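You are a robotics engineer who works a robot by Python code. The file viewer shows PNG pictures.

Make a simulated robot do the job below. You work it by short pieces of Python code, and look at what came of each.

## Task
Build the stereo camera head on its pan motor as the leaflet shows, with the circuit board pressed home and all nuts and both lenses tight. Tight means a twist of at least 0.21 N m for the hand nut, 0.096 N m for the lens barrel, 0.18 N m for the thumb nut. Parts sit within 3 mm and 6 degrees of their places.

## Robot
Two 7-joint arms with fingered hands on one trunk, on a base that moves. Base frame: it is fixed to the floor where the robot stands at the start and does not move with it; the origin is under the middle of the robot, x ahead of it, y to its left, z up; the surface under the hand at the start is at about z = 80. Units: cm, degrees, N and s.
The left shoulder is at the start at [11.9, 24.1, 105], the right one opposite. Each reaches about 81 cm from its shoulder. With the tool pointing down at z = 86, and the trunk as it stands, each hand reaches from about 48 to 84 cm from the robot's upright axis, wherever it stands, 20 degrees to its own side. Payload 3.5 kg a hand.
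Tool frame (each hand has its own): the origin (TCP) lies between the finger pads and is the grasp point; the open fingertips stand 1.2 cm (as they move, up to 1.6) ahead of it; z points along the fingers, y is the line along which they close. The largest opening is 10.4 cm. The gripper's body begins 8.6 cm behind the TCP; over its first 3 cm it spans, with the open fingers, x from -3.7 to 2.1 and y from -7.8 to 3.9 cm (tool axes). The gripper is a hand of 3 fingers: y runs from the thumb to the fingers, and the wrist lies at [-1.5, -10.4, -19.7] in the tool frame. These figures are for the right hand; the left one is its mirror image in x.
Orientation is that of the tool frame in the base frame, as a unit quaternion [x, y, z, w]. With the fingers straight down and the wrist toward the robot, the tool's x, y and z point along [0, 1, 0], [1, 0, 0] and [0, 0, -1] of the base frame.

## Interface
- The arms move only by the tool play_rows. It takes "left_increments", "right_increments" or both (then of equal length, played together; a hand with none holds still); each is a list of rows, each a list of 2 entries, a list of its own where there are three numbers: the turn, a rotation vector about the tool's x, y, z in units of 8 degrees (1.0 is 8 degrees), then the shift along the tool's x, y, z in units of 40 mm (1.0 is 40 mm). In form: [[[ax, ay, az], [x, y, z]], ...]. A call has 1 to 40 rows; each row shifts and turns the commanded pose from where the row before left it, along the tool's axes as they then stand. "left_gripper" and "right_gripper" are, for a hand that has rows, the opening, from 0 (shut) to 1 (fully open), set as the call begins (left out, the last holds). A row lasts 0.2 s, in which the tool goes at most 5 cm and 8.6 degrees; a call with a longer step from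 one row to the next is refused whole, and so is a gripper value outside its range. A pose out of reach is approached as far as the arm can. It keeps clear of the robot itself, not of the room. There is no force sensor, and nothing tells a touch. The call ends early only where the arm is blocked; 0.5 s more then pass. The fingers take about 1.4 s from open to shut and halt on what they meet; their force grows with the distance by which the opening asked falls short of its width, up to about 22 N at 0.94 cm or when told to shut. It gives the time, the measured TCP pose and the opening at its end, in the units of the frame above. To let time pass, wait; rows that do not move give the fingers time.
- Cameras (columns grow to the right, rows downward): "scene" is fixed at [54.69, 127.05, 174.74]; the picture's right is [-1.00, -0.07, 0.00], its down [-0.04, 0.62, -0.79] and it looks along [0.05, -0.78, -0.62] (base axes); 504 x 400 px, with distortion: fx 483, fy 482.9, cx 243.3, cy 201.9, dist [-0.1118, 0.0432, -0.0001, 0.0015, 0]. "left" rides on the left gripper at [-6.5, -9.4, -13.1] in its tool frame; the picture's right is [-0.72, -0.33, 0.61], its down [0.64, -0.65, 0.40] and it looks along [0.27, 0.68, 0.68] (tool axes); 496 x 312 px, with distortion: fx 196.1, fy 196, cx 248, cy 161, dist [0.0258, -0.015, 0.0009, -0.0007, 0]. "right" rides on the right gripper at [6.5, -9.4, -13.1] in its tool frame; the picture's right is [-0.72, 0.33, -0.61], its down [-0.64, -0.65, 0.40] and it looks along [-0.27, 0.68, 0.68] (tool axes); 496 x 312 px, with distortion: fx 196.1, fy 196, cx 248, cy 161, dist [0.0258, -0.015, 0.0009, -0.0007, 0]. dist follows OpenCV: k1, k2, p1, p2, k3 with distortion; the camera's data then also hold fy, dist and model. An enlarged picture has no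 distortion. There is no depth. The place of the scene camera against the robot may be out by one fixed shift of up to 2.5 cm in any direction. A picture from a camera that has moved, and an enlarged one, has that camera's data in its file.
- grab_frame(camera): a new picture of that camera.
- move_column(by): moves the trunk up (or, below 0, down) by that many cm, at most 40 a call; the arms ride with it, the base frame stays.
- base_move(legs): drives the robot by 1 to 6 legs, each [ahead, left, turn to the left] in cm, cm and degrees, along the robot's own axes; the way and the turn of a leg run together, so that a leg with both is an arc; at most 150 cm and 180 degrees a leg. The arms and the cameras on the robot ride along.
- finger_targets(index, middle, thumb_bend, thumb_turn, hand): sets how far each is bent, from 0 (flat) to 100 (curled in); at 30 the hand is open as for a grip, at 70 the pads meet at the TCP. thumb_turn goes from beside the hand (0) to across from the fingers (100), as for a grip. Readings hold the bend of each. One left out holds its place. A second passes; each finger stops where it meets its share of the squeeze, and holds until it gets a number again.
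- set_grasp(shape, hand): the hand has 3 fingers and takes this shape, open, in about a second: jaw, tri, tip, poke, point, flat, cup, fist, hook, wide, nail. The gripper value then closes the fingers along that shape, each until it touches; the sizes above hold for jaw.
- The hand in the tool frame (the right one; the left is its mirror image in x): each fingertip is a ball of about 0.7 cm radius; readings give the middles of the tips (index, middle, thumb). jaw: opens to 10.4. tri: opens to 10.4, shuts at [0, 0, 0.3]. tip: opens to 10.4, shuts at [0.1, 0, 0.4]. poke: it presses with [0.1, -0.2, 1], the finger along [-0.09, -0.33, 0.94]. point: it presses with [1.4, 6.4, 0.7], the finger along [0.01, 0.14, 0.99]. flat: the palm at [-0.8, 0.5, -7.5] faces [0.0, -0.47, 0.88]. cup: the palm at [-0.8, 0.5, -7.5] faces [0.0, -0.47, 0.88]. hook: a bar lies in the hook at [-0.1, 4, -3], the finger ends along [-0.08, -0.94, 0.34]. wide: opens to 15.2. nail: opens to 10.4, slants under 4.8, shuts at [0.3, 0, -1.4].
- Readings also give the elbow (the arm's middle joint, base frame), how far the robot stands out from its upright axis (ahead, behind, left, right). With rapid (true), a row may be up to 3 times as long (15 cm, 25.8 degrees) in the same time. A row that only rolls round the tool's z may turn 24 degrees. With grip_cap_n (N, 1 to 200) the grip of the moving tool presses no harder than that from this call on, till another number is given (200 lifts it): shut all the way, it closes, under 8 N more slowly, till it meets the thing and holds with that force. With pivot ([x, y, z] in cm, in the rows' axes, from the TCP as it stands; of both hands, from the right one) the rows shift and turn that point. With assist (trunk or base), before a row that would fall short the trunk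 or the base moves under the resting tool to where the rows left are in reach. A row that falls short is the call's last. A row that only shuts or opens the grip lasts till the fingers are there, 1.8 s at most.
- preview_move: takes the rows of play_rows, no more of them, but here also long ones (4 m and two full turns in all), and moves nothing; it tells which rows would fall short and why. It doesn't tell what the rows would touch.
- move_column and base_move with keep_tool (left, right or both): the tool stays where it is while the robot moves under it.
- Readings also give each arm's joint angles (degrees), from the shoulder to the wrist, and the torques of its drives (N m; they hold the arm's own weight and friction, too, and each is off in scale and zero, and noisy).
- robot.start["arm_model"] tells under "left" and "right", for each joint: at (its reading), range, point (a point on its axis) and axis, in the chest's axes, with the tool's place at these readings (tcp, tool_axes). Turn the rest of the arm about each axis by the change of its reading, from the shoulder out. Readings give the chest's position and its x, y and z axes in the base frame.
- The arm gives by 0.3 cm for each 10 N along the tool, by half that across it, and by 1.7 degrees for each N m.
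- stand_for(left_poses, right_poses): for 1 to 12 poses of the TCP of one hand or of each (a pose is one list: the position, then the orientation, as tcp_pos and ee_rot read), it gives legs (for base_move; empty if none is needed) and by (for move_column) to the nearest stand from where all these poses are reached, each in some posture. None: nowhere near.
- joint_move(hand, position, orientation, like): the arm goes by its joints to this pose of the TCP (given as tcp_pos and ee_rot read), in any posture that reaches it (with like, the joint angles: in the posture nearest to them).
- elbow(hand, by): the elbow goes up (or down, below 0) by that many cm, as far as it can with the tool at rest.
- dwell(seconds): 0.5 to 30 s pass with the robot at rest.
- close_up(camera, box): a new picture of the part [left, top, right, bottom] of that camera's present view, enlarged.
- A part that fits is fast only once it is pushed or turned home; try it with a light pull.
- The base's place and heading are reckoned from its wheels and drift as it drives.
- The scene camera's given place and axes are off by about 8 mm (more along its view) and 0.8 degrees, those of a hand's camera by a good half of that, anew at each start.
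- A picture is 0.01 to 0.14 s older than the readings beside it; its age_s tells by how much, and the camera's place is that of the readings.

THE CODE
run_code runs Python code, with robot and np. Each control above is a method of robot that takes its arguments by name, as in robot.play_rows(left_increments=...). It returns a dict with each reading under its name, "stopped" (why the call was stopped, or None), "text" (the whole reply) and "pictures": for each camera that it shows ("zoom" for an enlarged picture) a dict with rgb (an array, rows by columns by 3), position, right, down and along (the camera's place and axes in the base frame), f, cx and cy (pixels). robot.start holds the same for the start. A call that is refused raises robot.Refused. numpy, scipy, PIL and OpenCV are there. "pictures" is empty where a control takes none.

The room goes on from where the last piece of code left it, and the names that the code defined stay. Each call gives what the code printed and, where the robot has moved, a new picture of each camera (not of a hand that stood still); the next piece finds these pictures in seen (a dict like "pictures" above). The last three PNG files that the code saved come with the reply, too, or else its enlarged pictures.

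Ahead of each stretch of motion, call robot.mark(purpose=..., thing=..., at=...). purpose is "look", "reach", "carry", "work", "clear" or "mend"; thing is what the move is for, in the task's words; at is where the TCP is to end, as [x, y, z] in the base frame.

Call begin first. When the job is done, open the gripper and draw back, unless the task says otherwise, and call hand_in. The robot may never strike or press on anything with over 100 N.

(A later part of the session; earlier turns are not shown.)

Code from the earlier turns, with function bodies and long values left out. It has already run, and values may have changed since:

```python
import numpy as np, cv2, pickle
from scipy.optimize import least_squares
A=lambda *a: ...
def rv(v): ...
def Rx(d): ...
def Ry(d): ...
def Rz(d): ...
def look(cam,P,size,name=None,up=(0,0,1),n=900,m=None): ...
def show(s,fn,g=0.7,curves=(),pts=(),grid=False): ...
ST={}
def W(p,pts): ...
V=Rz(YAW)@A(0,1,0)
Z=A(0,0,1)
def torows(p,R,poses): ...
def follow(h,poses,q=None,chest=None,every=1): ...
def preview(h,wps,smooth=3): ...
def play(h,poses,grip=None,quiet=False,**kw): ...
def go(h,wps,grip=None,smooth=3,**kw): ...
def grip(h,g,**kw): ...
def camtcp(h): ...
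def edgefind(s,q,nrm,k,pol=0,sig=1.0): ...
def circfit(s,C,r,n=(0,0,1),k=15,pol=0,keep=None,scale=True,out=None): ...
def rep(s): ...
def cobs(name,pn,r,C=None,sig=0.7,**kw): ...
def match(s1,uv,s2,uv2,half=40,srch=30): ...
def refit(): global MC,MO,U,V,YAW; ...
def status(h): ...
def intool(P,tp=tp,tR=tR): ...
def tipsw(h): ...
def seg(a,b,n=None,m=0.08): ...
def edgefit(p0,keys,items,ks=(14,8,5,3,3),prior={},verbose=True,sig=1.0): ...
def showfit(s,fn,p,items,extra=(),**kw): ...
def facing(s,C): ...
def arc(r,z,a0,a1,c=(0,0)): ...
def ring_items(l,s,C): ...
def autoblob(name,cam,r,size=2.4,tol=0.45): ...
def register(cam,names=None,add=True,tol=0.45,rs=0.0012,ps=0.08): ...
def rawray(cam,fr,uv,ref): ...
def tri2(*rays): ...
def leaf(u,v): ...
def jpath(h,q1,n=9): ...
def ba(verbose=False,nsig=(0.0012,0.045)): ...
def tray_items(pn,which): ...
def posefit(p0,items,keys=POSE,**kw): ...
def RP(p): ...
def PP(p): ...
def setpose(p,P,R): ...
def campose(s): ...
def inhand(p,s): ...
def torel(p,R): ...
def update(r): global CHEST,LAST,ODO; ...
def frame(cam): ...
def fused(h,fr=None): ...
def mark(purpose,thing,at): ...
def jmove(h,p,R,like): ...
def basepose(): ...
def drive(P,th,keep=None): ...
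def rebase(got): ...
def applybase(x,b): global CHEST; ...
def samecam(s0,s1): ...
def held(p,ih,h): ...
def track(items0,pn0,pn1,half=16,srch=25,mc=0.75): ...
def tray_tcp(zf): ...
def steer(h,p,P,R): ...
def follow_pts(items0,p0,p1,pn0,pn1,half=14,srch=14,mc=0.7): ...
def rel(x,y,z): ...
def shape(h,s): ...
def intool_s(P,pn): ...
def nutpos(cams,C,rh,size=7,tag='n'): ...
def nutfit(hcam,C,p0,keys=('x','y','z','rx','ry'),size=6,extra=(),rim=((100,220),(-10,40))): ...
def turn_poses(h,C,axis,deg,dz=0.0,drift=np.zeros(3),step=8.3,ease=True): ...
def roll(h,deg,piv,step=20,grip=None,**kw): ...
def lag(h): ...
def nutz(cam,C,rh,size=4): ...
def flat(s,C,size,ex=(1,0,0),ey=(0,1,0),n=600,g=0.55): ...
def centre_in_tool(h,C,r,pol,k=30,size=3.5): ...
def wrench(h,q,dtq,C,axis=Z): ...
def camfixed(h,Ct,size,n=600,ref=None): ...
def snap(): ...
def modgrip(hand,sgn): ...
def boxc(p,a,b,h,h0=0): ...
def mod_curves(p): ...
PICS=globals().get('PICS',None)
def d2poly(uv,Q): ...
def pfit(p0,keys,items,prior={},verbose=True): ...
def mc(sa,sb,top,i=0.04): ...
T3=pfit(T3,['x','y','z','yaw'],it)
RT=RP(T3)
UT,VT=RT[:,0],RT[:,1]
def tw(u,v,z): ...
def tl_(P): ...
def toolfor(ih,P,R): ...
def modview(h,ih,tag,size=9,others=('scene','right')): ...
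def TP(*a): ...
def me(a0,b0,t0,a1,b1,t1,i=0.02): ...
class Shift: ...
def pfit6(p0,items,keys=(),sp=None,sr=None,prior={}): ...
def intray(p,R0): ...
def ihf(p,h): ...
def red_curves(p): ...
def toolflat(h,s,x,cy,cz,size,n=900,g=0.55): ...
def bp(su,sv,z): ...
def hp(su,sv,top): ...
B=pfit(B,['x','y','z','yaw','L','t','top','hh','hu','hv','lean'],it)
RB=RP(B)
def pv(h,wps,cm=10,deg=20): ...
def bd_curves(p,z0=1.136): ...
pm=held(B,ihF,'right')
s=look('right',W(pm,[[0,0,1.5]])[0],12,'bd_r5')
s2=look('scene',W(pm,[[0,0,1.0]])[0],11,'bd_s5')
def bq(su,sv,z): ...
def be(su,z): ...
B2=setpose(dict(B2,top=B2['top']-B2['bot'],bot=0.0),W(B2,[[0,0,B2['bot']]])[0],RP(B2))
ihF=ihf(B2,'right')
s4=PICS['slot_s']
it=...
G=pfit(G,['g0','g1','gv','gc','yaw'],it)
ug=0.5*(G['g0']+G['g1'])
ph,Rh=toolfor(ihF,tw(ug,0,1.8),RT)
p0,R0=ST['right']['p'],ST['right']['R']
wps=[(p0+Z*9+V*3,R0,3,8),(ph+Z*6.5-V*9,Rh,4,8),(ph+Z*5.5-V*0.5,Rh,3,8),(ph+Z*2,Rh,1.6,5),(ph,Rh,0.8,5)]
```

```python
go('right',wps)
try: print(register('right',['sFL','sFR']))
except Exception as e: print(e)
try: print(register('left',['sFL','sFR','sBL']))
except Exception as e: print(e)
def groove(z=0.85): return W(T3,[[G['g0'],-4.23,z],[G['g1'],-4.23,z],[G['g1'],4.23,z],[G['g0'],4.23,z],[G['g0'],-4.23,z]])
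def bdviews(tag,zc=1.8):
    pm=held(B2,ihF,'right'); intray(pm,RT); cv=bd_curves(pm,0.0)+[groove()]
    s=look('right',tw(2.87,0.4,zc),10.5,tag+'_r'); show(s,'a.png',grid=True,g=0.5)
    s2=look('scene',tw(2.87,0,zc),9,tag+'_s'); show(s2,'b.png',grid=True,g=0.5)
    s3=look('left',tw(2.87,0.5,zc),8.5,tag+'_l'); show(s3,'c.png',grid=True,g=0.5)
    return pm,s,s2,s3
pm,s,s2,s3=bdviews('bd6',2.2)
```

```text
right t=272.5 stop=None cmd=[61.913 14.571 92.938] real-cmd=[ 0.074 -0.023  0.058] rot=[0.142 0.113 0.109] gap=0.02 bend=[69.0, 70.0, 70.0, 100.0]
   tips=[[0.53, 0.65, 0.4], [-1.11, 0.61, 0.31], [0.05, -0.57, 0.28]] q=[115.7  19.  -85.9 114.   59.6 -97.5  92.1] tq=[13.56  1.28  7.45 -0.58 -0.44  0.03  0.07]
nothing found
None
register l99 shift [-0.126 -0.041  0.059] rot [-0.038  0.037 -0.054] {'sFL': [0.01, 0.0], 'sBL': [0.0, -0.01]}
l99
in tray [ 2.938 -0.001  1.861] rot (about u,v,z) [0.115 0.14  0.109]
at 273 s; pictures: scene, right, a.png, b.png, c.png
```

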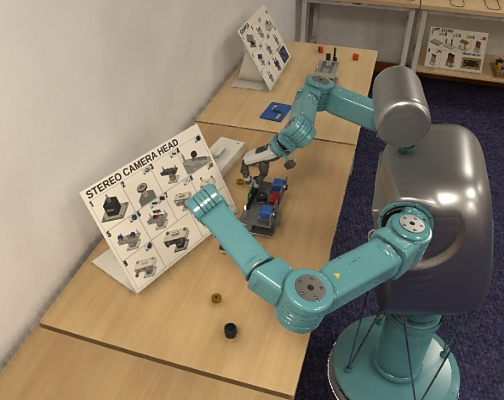

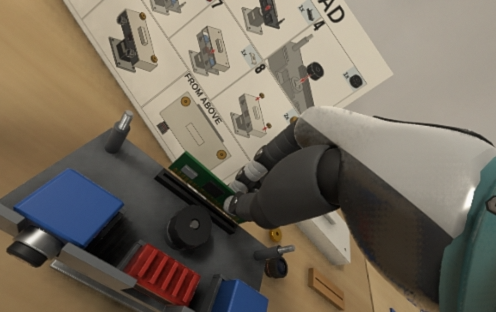

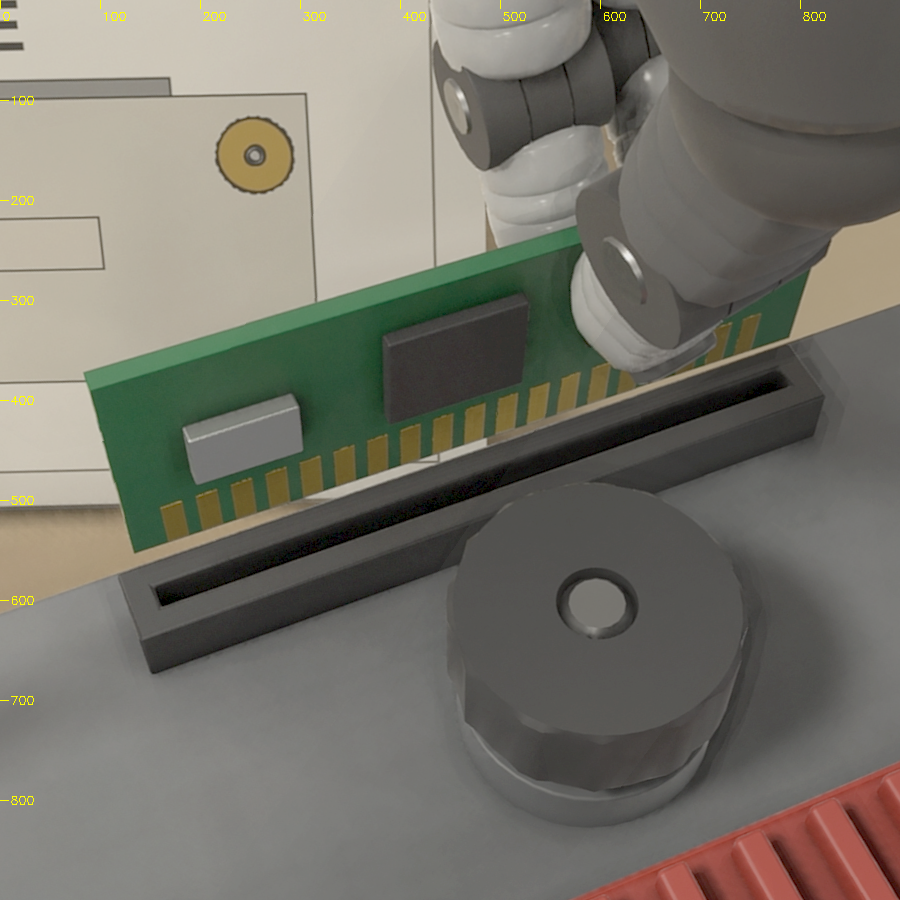

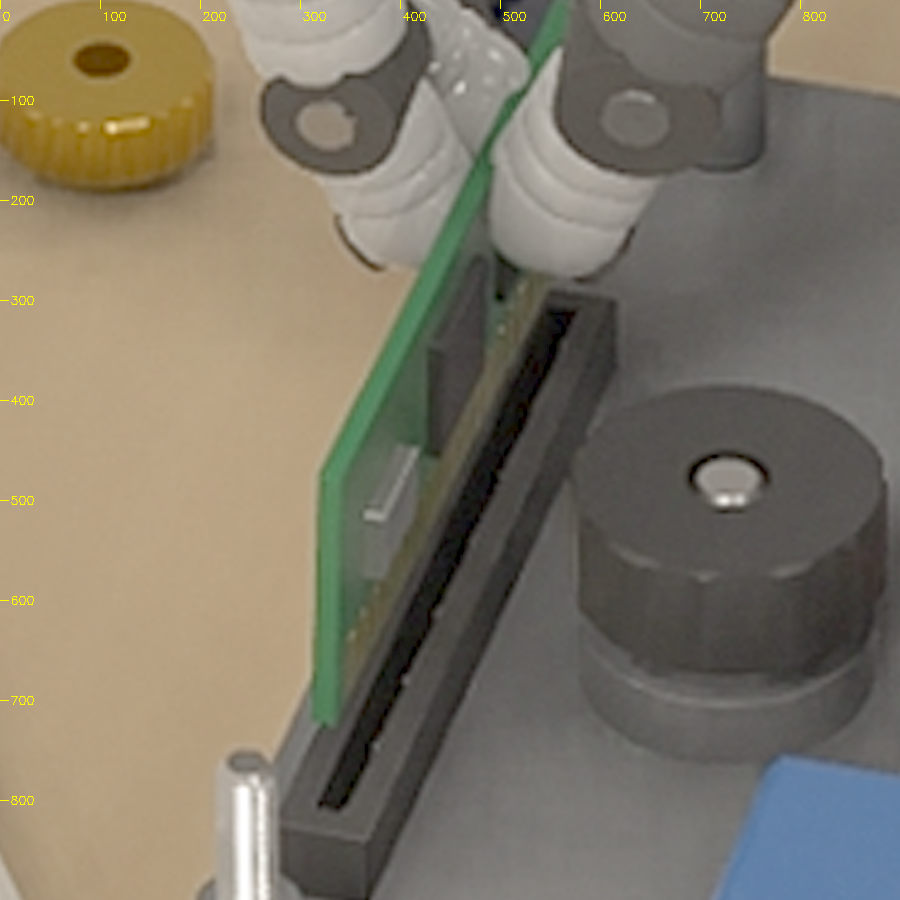

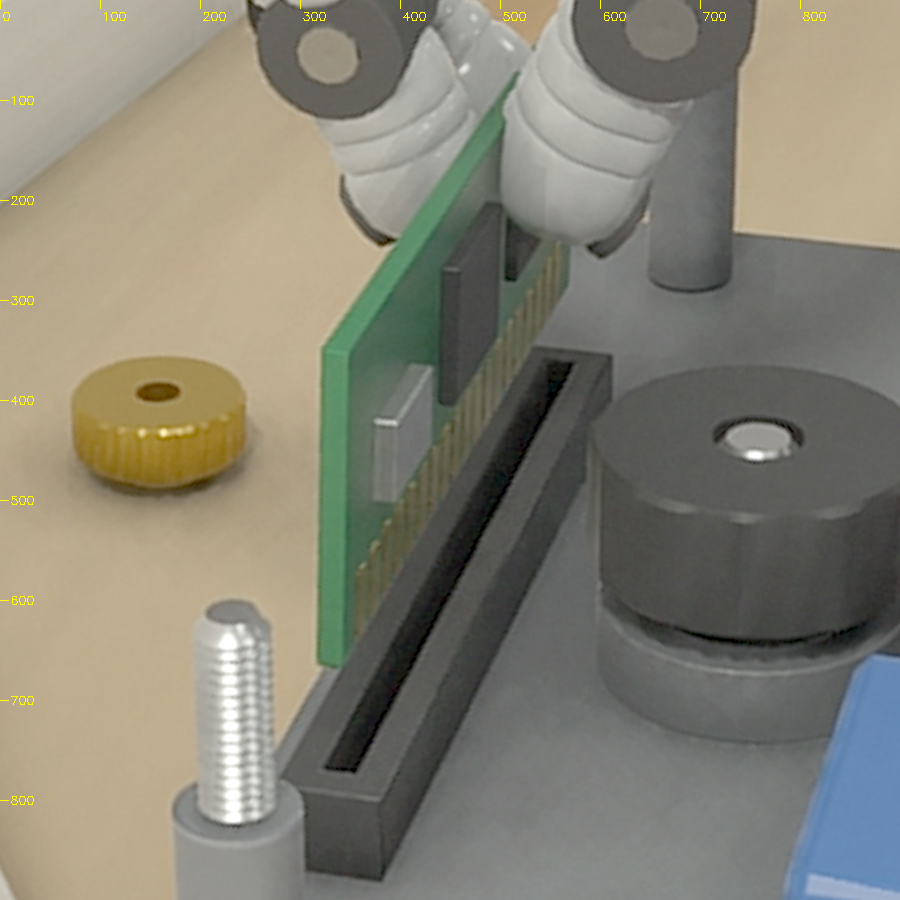

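```python
G=dict(G,yaw=T3['yaw'],s0=2.41,s1=3.33,sv=4.56)
def jointfit(views,pm,G,free=('g0','g1','gv','s0','s1','sv','slh'),bfree=('L','t','top')):
    "views: (pic, slot picks {name:uv}, board items); each picture gets its own small shift"
    def gp(g,n):
        k,su,sv=n[0],n[1],n[2]; sv=1 if sv=='L' else -1
        if k=='g': return [g['g0'] if su=='f' else g['g1'],sv*g['gv'],g['slh']]
        return [g['s0'] if su=='f' else g['s1'],sv*g['sv'],g['slh'] if k=='t' else 0]
    P0,R0=PP(pm),RP(pm); nf,nb=len(free),len(bfree)
    def un(x):
        g=dict(G,**dict(zip(free,x[6:6+nf]))); p=setpose(dict(pm,**dict(zip(bfree,x[6+nf:6+nf+nb]))),P0+x[:3],rv(np.radians(x[3:6]))@R0); return g,p,x[6+nf+nb:].reshape(-1,4)
    def res(x):
        g,p,sh=un(x); r=[]
        for (s,gs,bs,sg),d in zip(views,sh):
            c=tw(2.87,0,1); Rd=Rz(d[3]); pr=lambda P:s.proj((P-c)@Rd.T+c+d[:3])
            for n,uv in gs.items(): r+=list((pr(W(g,[gp(g,n)]))[0]-uv)/sg)
            for loc,uvs in bs:
                Q=pr(W(p,loc(p)))
                for uv in uvs: r+=list(np.atleast_1d(d2poly(A(*uv),Q))/sg)
            r+=list(d/A(.02,.02,.02,.05) if s.cam=='scene' else d/A(.1,.1,.1,.2))
        for k in free: r.append((g[k]-G[k])/0.05)
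        for k in bfree: r.append((p[k]-pm[k])/0.05)
        r+=list(x[:3]/0.5)+list(x[3:6]/4)
        return np.array(r)
    o=least_squares(res,np.r_[np.zeros(6)+1e-3,[G[k] for k in free],[pm[k] for k in bfree],np.zeros(4*len(views))+1e-3],loss='soft_l1',f_scale=1.5)
    g,p,sh=un(o.x); sd=np.sqrt(np.diag(np.linalg.pinv(o.jac.T@o.jac)))
    print({k:round(g[k],3) for k in free},{k:round(p[k],3) for k in bfree},'shifts',sh.round(2).tolist(),'sd',sd[:6],'rms',np.sqrt(np.mean(o.fun**2)),'max',np.abs(o.fun).max())
    intray(p,RT); print('bottom ends',tl_(W(p,[[0,p['L'],0],[0,-p['L'],0]])),'groove mid',0.5*(g['g0']+g['g1']))
    return g,p
views=[(s,dict(gbL=(151,586),gfL=(160,607),gbR=(779,369),gfR=(791,385),tbL=(119,574),tfL=(141,640),tfR=(823,397),tbR=(790,343),bfL=(153,673),bfR=(813,436)),
 [(bq(1,1,'top'),[(85,373)]),(bq(-1,1,'top'),[(90,389)]),(bq(-1,1,'bot'),[(135,553)]),(bq(-1,-1,'bot'),[(789,338)]),(be(1,'top'),[(300,307),(570,229)])],1.5),
(s2,dict(gbL=(319,806),gfL=(345,810),gfR=(578,311),gbR=(551,308),tfL=(370,839),tfR=(617,299)),
 [(bq(1,1,'top'),[(321,472)]),(bq(-1,1,'top'),[(341,477)]),(bq(1,1,'bot'),[(312,722)]),(bq(-1,1,'bot'),[(335,726)]),(be(1,'top'),[(420,270),(545,25)])],2.5),
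(s3,dict(gbL=(325,769),gfL=(357,771),gfR=(574,363),gbR=(549,362),tfL=(385,799),tfR=(612,355),tbR=(534,347),bfL=(383,880)),
 [(bq(1,1,'top'),[(322,349)]),(bq(-1,1,'top'),[(349,351)]),(bq(1,1,'bot'),[(319,664)]),(bq(-1,1,'bot'),[(345,667)]),(bq(-1,-1,'bot'),[(569,287)]),(be(1,'top'),[(400,235),(510,82)])],2)]
G2,B3=jointfit(views,pm,G)
```

```text
{'g0': np.float64(2.73), 'g1': np.float64(3.019), 'gv': np.float64(4.231), 's0': np.float64(2.395), 's1': np.float64(3.323), 'sv': np.float64(4.554), 'slh': np.float64(0.858)} {'L': np.float64(4.194), 't': np.float64(0.112), 'top': np.float64(3.029)} shifts [[0.08, -0.16, 0.22, -0.1], [-0.01, -0.01, 0.01, -0.01], [0.01, -0.09, -0.03, -0.17]] sd [0.019 0.017 0.021 0.237 0.24  0.153] rms 0.7318459800523098 max 2.7843680154437607
in tray [2.901 0.136 1.909] rot (about u,v,z) [ 1.177 -1.3   -0.175]
bottom ends [[ 2.913  4.329  1.995]
 [ 2.89  -4.057  1.823]] groove mid 2.8743365273774133
at 273 s; pictures: none, as the robot has not moved
```

```python
G=G2; B2=dict(B3); ihF=ihf(B3,'right'); ug=0.5*(G['g0']+G['g1'])
Rt=RT@Rx(2.0)
pa,Ra=steer('right',B3,tw(ug,0.07,1.15),Rt)
go('right',[(pa,Ra,0.22,1)])
try: print(register('left',['sFL','sFR','sBL']))
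except Exception as e: print(e)
pm,s,s2,s3=bdviews('bd7',2.0)
```

```text
right t=274.0 stop=None cmd=[61.934 14.457 92.155] real-cmd=[0.027 0.031 0.045] rot=[ 0.104  0.145 -0.048] gap=0.02 bend=[69.0, 70.0, 70.0, 100.0]
   tips=[[0.53, 0.65, 0.4], [-1.11, 0.61, 0.31], [0.05, -0.57, 0.28]] q=[114.5  19.7 -85.9 113.9  59.7 -96.5  91.9] tq=[13.5   1.02  7.29 -0.39 -0.45  0.08  0.1 ]
register l100 shift [-0.122 -0.04   0.061] rot [-0.039  0.036 -0.052] {'sFL': [0.01, 0.0], 'sBL': [0.0, -0.01]}
l100
in tray [2.819 0.112 1.137] rot (about u,v,z) [ 1.954  0.023 -0.157]
at 274 s; pictures: scene, right, a.png, b.png, c.png
```

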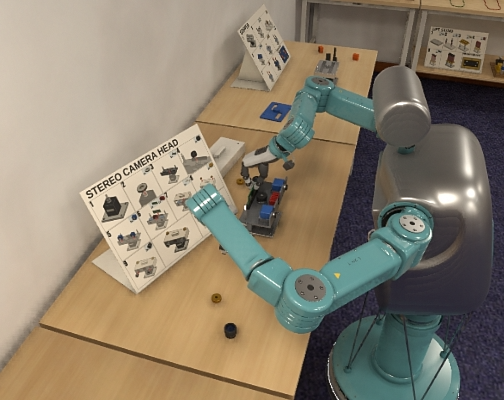

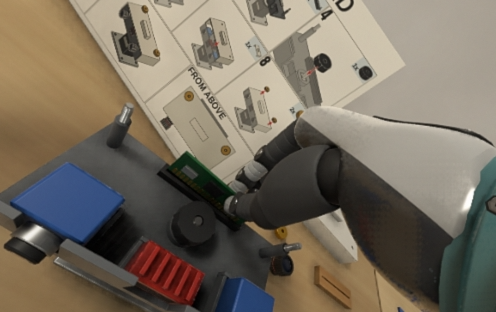

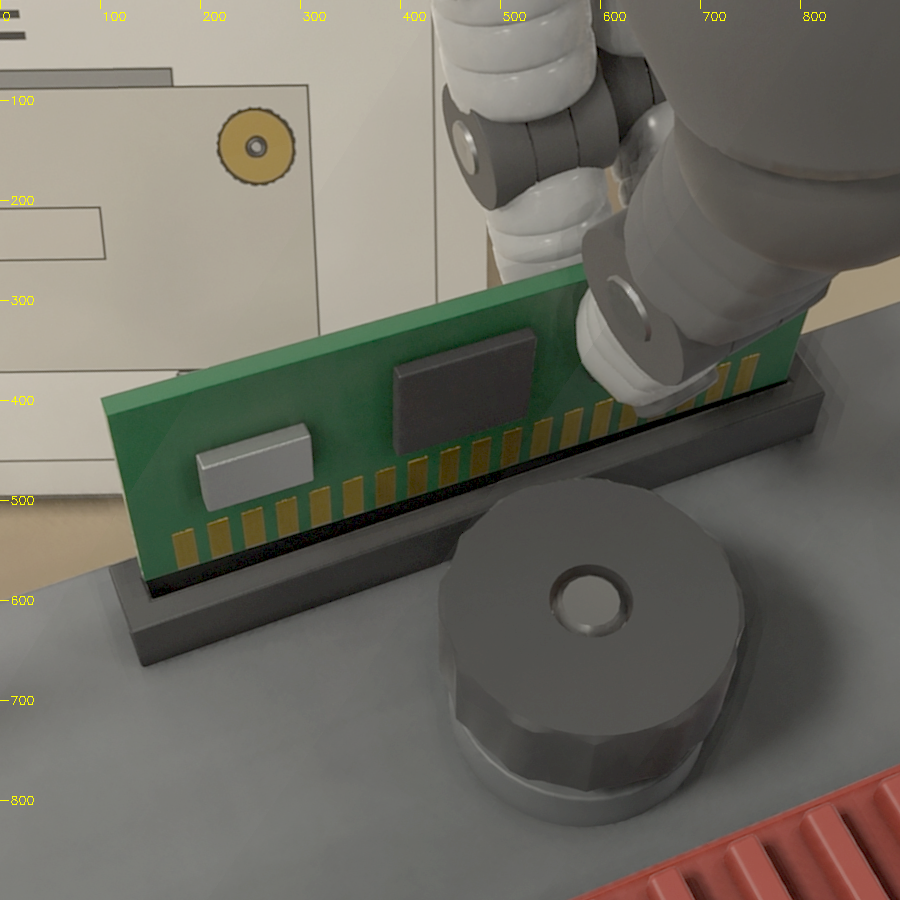

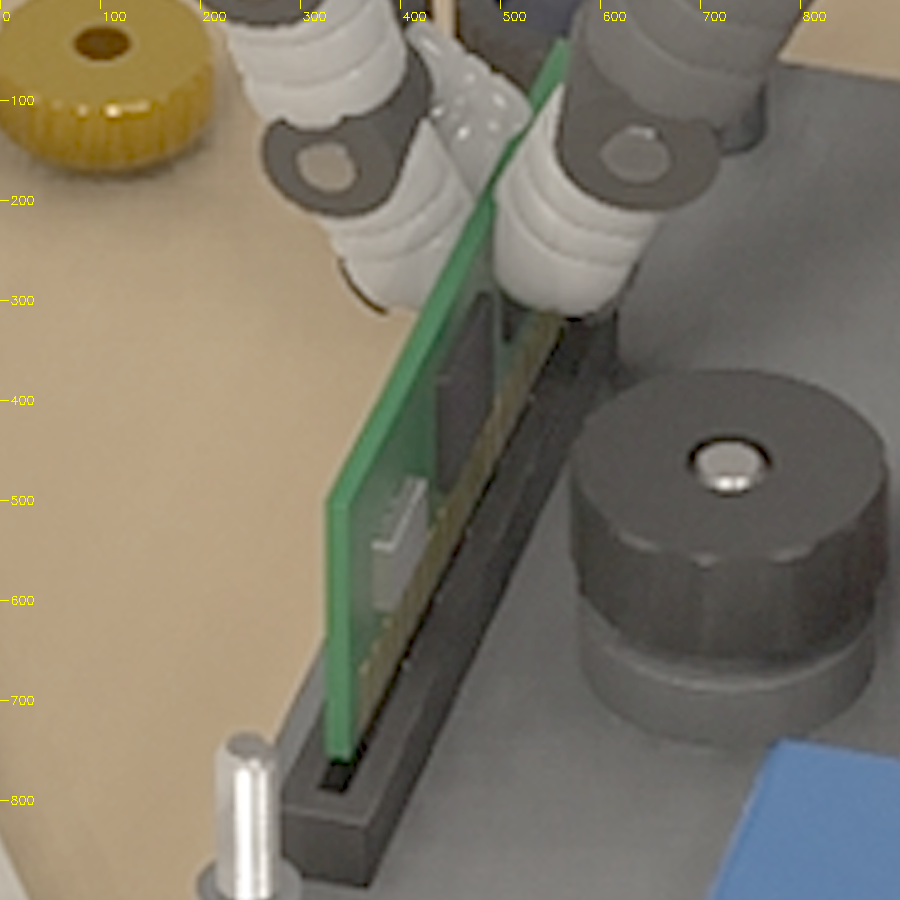

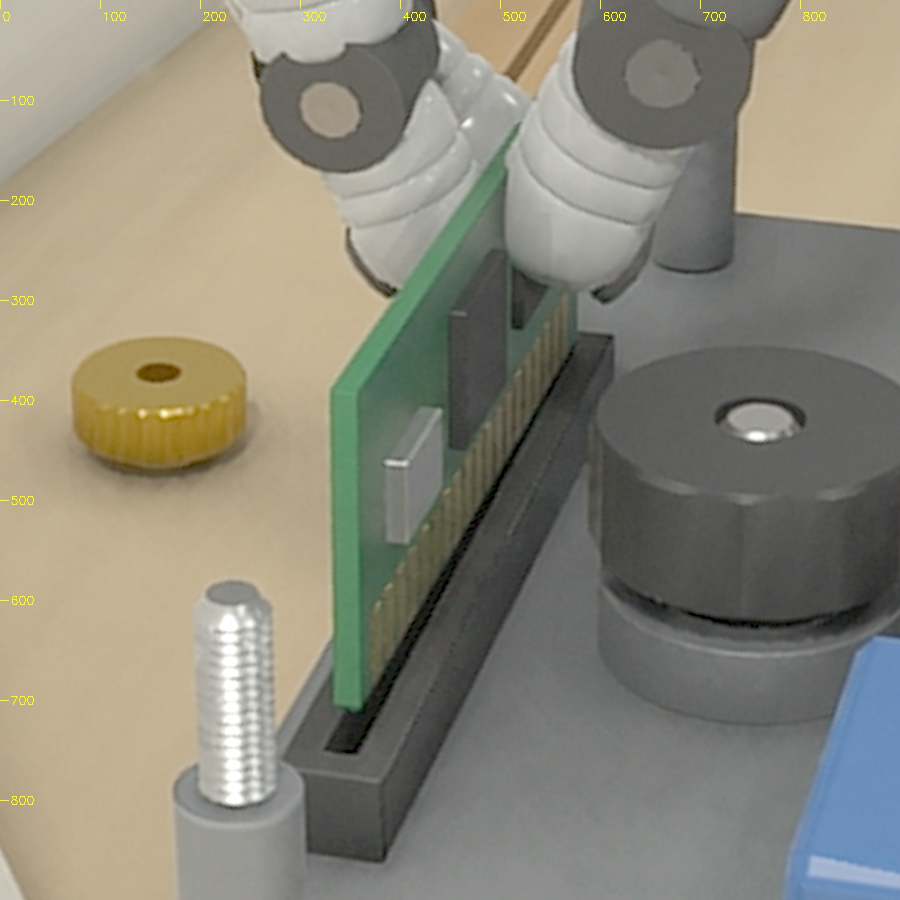

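```python
views=[(s,dict(gfL=(151,599),tbL=(109,566),tfL=(132,632),tfR=(823,393),bfL=(143,666),bfR=(813,433)),
 [(bq(1,1,'top'),[(101,399)]),(bq(-1,1,'top'),[(106,416)]),(bq(-1,1,'bot'),[(144,582)]),(bq(-1,-1,'bot'),[(787,378)]),(be(1,'top'),[(300,340),(575,265)])],1.5),
(s2,dict(gbL=(319,788),gfL=(345,792),tfL=(371,820)),
 [(bq(1,1,'top'),[(327,501)]),(bq(-1,1,'top'),[(349,505)]),(bq(1,1,'bot'),[(327,756)]),(bq(-1,1,'bot'),[(351,760)]),(be(1,'top'),[(430,292),(555,45)])],2.5),
(s3,dict(gbL=(325,750),gfL=(357,752),tfL=(385,780),tfR=(613,336),bfL=(384,861)),
 [(bq(1,1,'top'),[(332,391)]),(bq(-1,1,'top'),[(358,393)]),(bq(1,1,'bot'),[(336,708)]),(bq(-1,1,'bot'),[(362,711)]),(bq(-1,-1,'bot'),[(577,337)]),(be(1,'top'),[(400,292),(512,135)])],2)]
_,B3=jointfit(views,pm,G,free=(),bfree=())
```

```text
{} {} shifts [[0.08, -0.08, 0.22, -0.12], [-0.01, -0.02, 0.02, 0.01], [-0.0, -0.05, 0.0, -0.13]] sd [0.012 0.014 0.016 0.135 0.207 0.127] rms 0.6408159295249998 max 2.187670880360142
in tray [2.805 0.047 1.146] rot (about u,v,z) [2.509 0.754 0.205]
bottom ends [[ 2.792  4.237  1.33 ]
 [ 2.819 -4.142  0.963]] groove mid 2.8743365273774133
at 274 s; pictures: none, as the robot has not moved
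```

```python
ihF=ihf(B3,'right')
p0,R0=ST['right']['p'],ST['right']['R']
go('right',[(p0+UT*0.055,R0,0.1,1)])
pm=held(B2,ihF,'right'); e=tl_(W(pm,[[0,pm['L'],0],[0,-pm['L'],0]])); print(e)
if abs(e[1,0]-ug)<0.03:
    p0=ST['right']['p']; go('right',[(p0-Z*0.3,R0,0.1,1)])
    pm=held(B2,ihF,'right'); print(tl_(W(pm,[[0,pm['L'],0],[0,-pm['L'],0]])))
pm,s,s2,s3=bdviews('bd8',2.0)
```

```text
right t=274.7 stop=None cmd=[61.987 14.445 92.155] real-cmd=[-0.014  0.043  0.005] rot=[ 0.102  0.141 -0.051] gap=0.02 bend=[69.0, 70.0, 70.0, 100.0]
   tips=[[0.53, 0.65, 0.4], [-1.11, 0.61, 0.31], [0.05, -0.57, 0.28]] q=[114.4  19.7 -85.9 113.9  59.6 -96.5  91.9] tq=[14.29  0.53  7.62 -0.5  -0.39  0.    0.05]
[[ 2.804  4.239  1.29 ]
 [ 2.831 -4.14   0.923]]
in tray [2.818 0.05  1.106] rot (about u,v,z) [2.509 0.749 0.203]
at 275 s; pictures: scene, a.png, b.png, c.png
```

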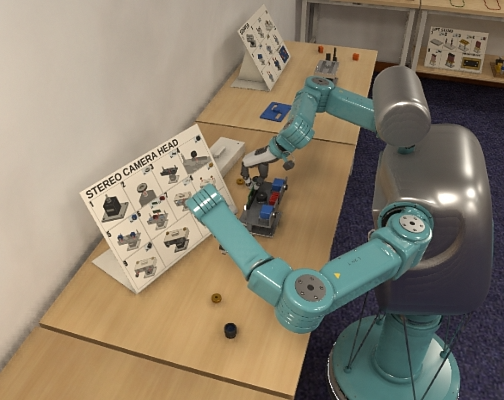

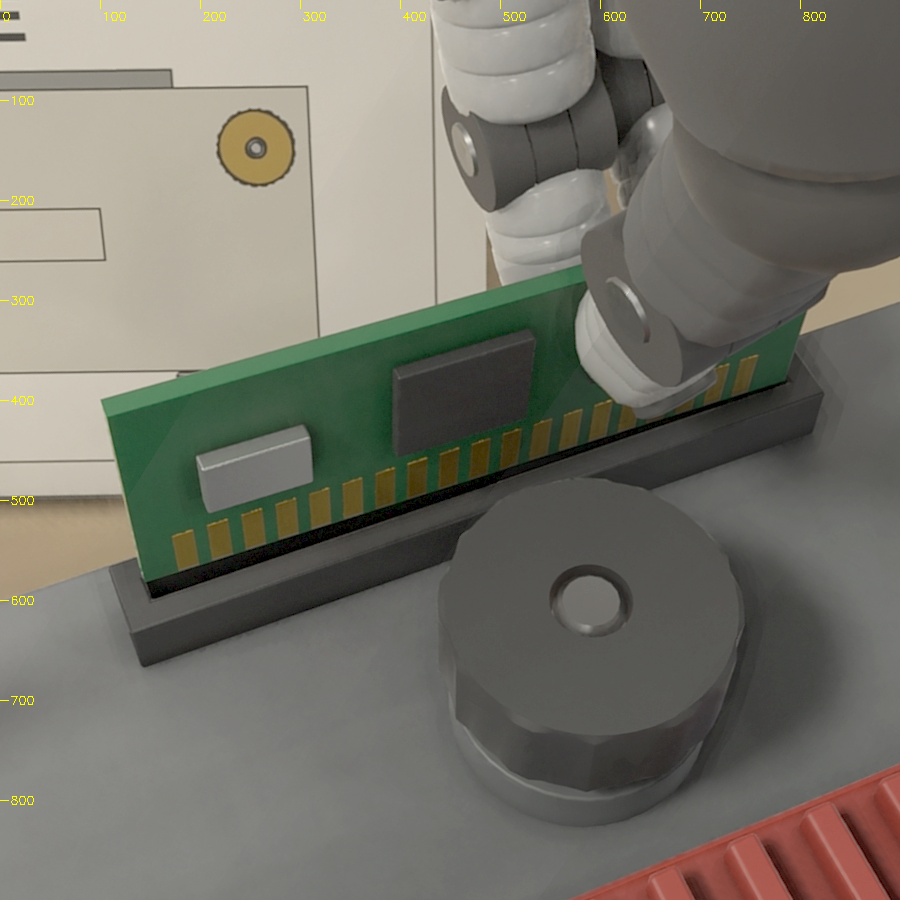

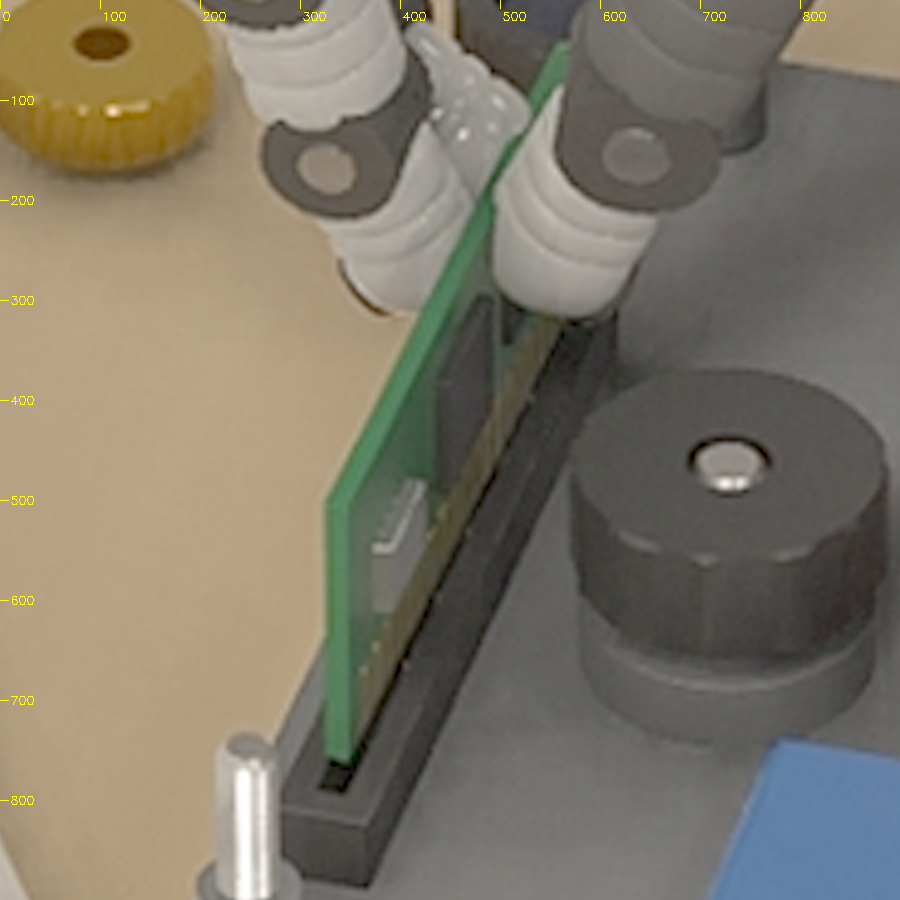

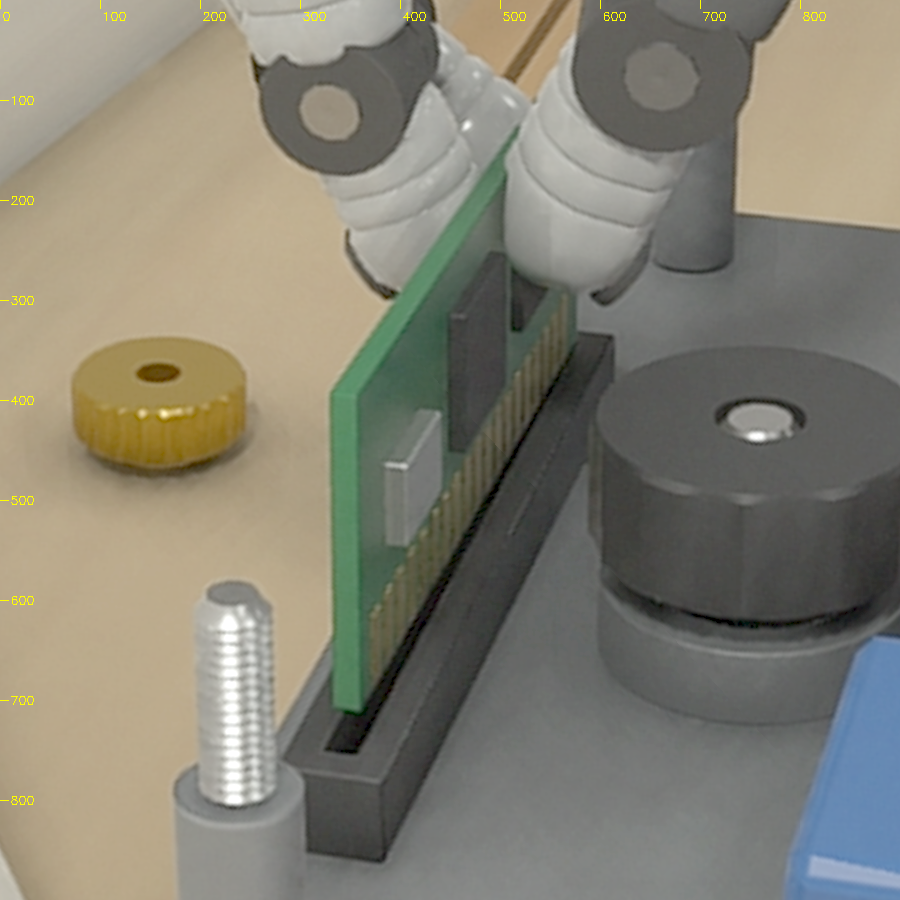

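```python
p0,R0=ST['right']['p'],ST['right']['R']
go('right',[(p0+UT*0.065+Z*0.02,R0,0.1,1)])
pm=held(B2,ihF,'right'); e=tl_(W(pm,[[0,pm['L'],0],[0,-pm['L'],0]])); print(e)
if abs(e[1,0]-ug)<0.032:
    p0=ST['right']['p']; go('right',[(p0-Z*0.3,R0,0.1,1)])
    pm=held(B2,ihF,'right'); print(tl_(W(pm,[[0,pm['L'],0],[0,-pm['L'],0]])))
pm,s,s2,s3=bdviews('bd9',2.0)
```

```text
right t=275.4 stop=None cmd=[62.051 14.431 92.175] real-cmd=[-0.012  0.022 -0.04 ] rot=[ 0.066  0.168 -0.011] gap=0.02 bend=[69.0, 70.0, 70.0, 100.0]
   tips=[[0.53, 0.65, 0.4], [-1.11, 0.61, 0.31], [0.05, -0.57, 0.28]] q=[114.4  19.6 -85.9 113.7  59.6 -96.4  91.7] tq=[13.92  0.7   7.58 -0.38 -0.39 -0.01  0.07]
[[ 2.871  4.217  1.261]
 [ 2.904 -4.162  0.9  ]]
right t=276.5 stop=None cmd=[62.051 14.431 91.875] real-cmd=[-0.001 -0.025 -0.027] rot=[0.117 0.2   0.012] gap=0.02 bend=[69.0, 70.0, 70.0, 100.0]
   tips=[[0.53, 0.65, 0.4], [-1.11, 0.61, 0.31], [0.05, -0.57, 0.28]] q=[114.1  19.8 -86.1 113.9  59.3 -96.2  91.8] tq=[13.86  0.9   7.55 -0.39 -0.43  0.02  0.08]
[[ 2.887  4.176  0.979]
 [ 2.923 -4.203  0.611]]
in tray [ 2.905 -0.013  0.795] rot (about u,v,z) [2.51  0.812 0.264]
at 277 s; pictures: scene, a.png, b.png, c.png
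```

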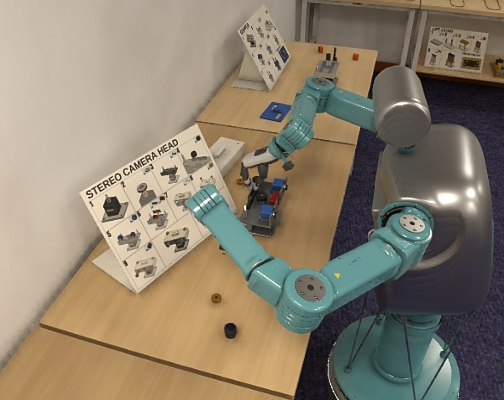

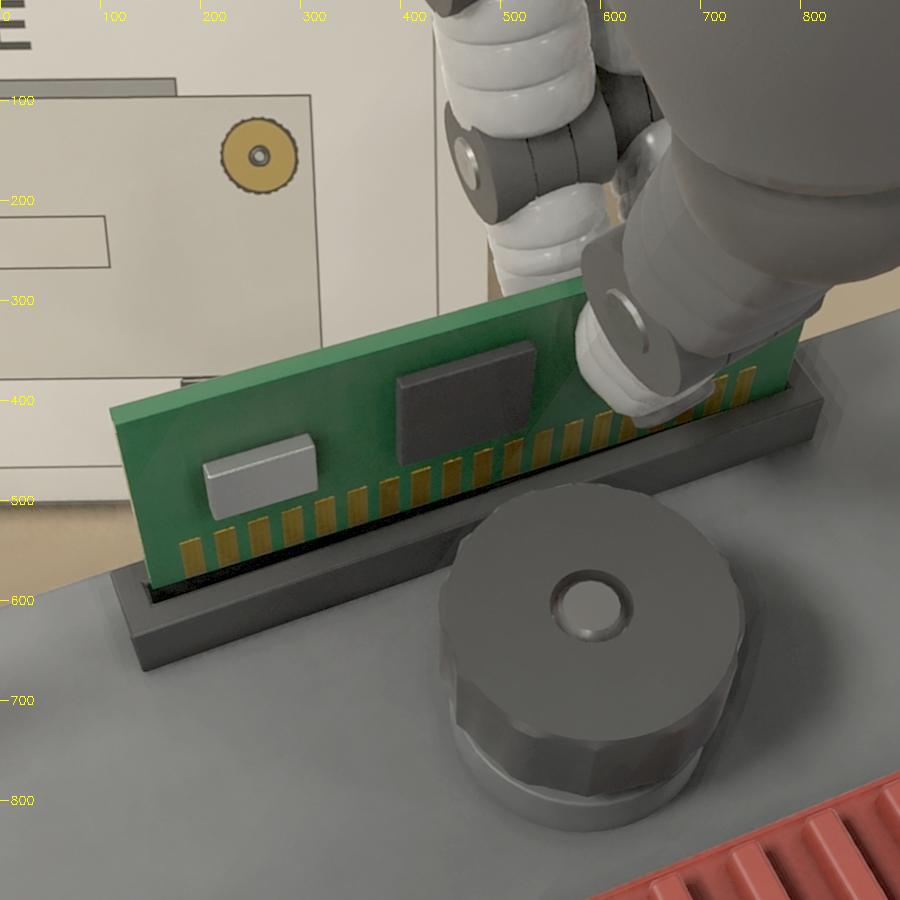

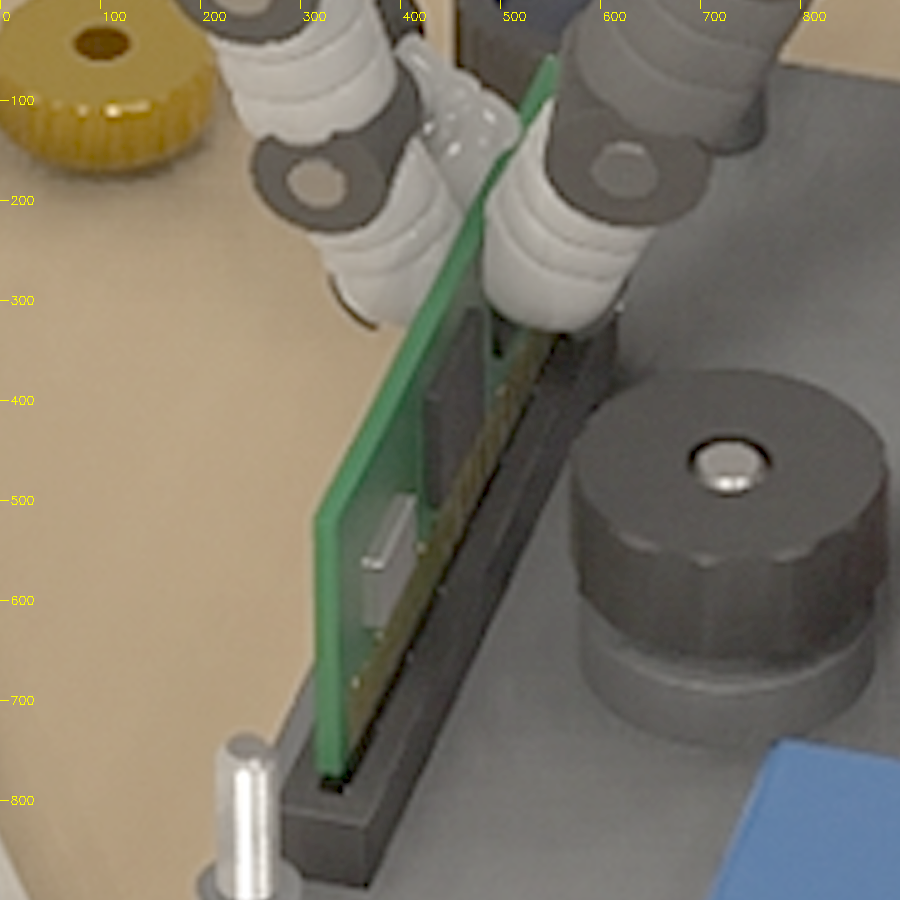

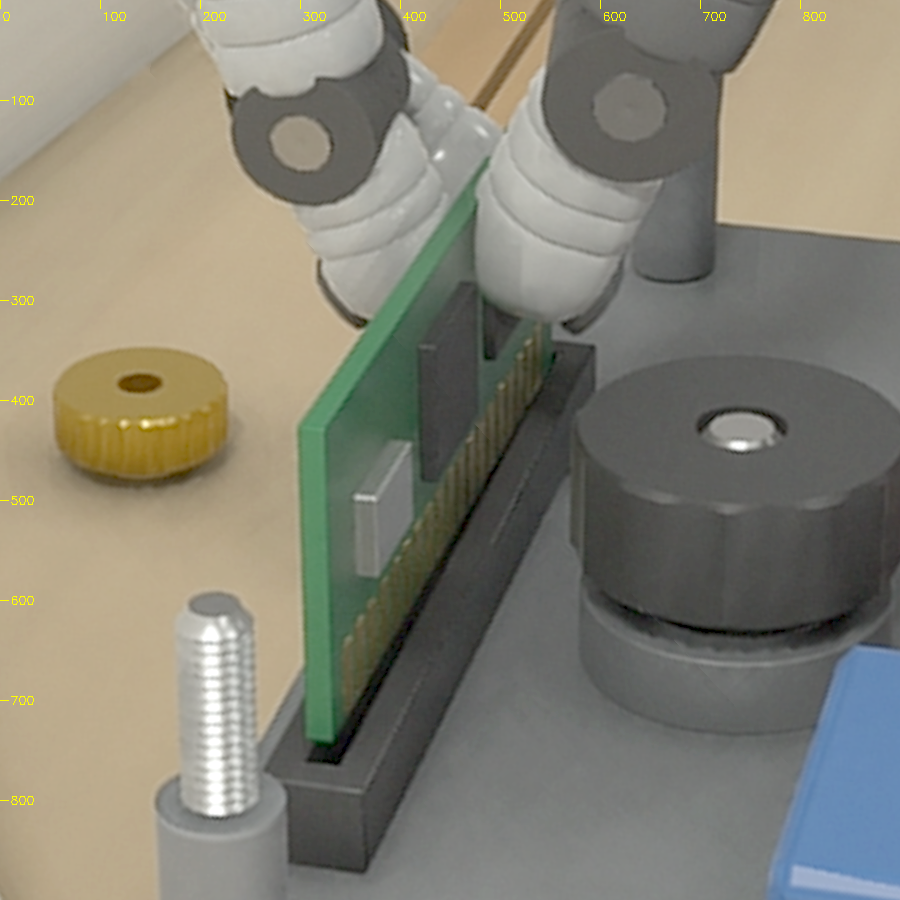

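```python
pa,Ra=steer('right',pm,tw(ug,-0.005,0.58),RT@Ry(0.3))
pb,Rb=steer('right',pm,tw(ug,0.0,0.35),RT)
go('right',[(pa,Ra,0.08,0.7),(pb,Rb,0.08,0.7)])
tq_a=ST['right']['tq'].copy()
pm,s,s2,s3=bdviews('bd10',2.0)
show(s3,'c.png',g=0.5,curves=bd_curves(pm,0.0)+[groove()]); show(s2,'b.png',g=0.5,curves=bd_curves(pm,0.0)+[groove()],grid=True)
```

```text
right t=278.6 stop=None cmd=[62.003 14.588 91.502] real-cmd=[0.104 0.016 0.057] rot=[-0.046 -0.062 -0.061] gap=0.02 bend=[69.0, 70.0, 70.0, 100.0]
   tips=[[0.59, 0.7, 0.41], [-1.15, 0.53, 0.42], [0.05, -0.57, 0.28]] q=[115.8  17.9 -88.4 113.3  59.2 -97.3  92.7] tq=[13.64  1.22  8.04 -0.66 -0.39  0.2   0.03]
in tray [2.985 0.058 0.43 ] rot (about u,v,z) [-0.104 -0.29  -0.064]
at 279 s; pictures: scene, right, a.png, c.png, b.png
```

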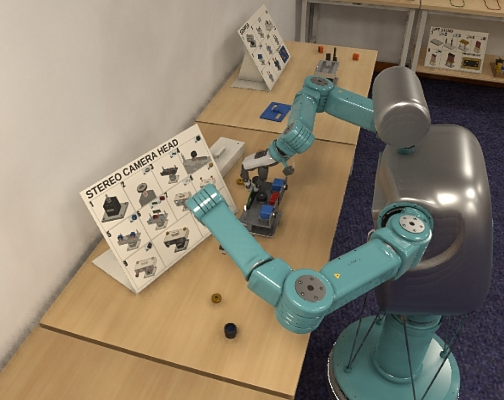

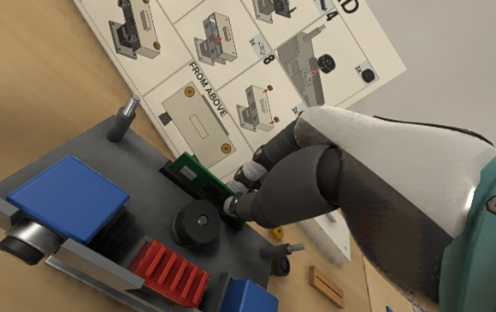

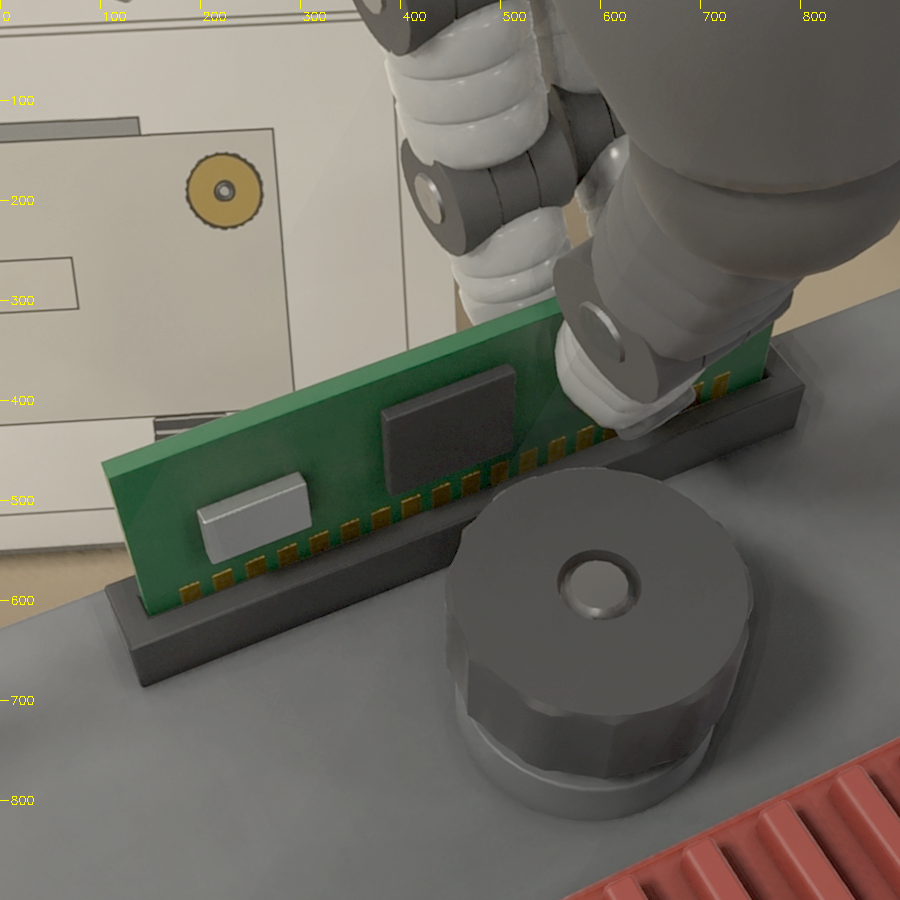

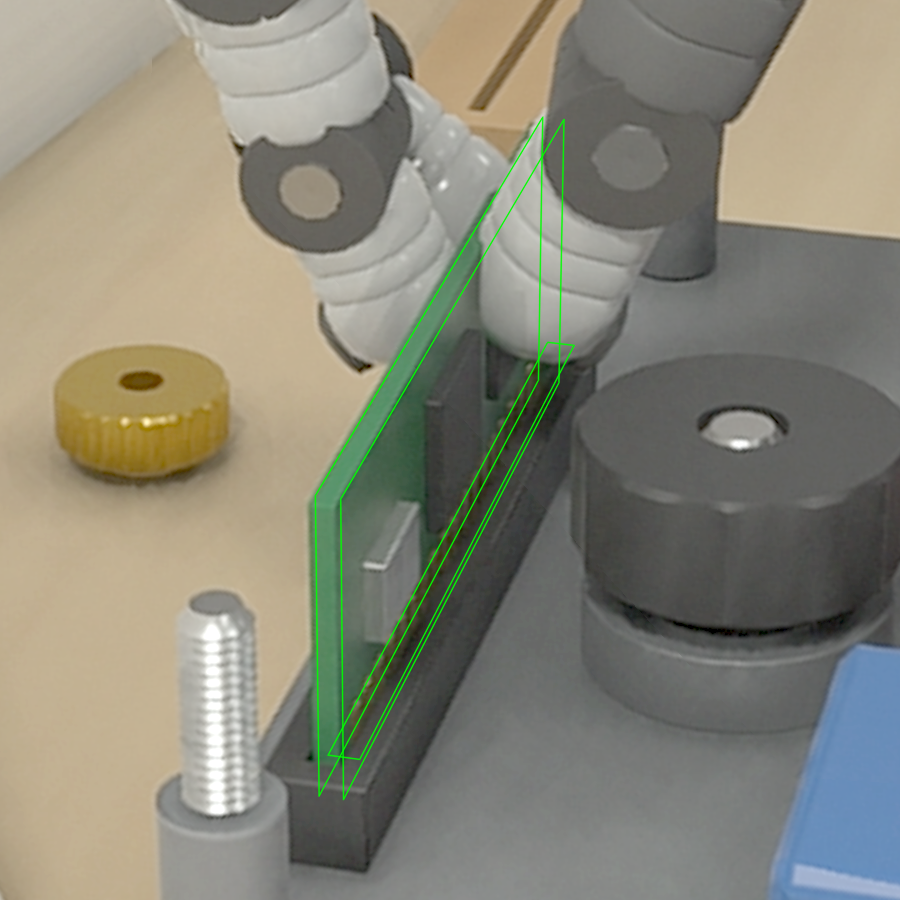

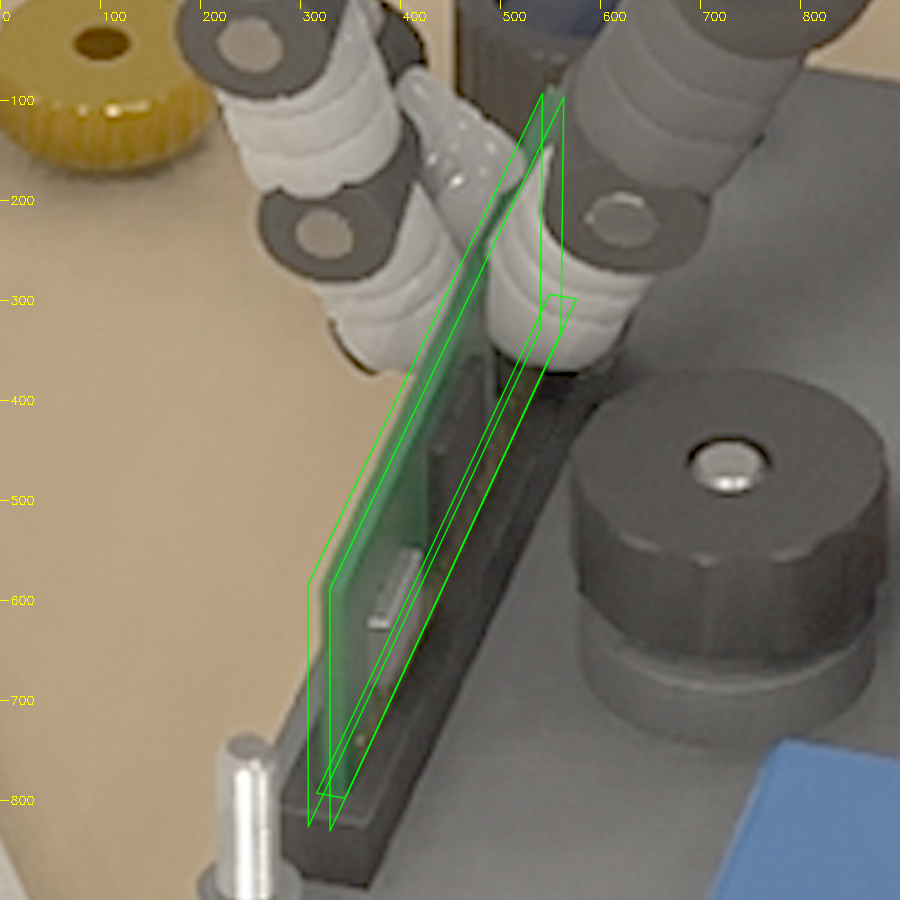

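```python
p0,R0=ST['right']['p'],ST['right']['R']
mark('work','circuit board',p0-Z*0.6)
q_a=ST['right']['q'].copy()
go('right',[(p0-Z*0.55,R0,0.1,1)],grip=0.0,grip_cap_n=200)
print(wrench('right',ST['right']['q'],ST['right']['tq']-tq_a,fused('right')[0]))
pm,s,s2,s3=bdviews('bd11',2.0)
show(s2,'b.png',g=0.5,curves=bd_curves(setpose(pm,tw(ug,0,0),RT),0.86),grid=True)
```

```text
right t=280.5 stop=None cmd=[62.003 14.588 90.952] real-cmd=[ 0.084 -0.049  0.179] rot=[-0.032 -0.081 -0.123] gap=0.02 bend=[70.0, 70.0, 70.0, 100.0]
   tips=[[0.59, 0.76, 0.37], [-0.91, 0.65, 0.27], [0.05, -0.57, 0.28]] q=[115.3  17.9 -88.7 113.5  58.6 -97.2  93. ] tq=[12.31 -0.05  7.04 -0.2  -0.14  0.68  0.14]
(array([ 0.9,  2.3, -3.8]), -0.06, 0.09)
in tray [ 2.982 -0.009  0.003] rot (about u,v,z) [-0.087 -0.306 -0.126]
at 281 s; pictures: scene, right, a.png, c.png, b.png
```

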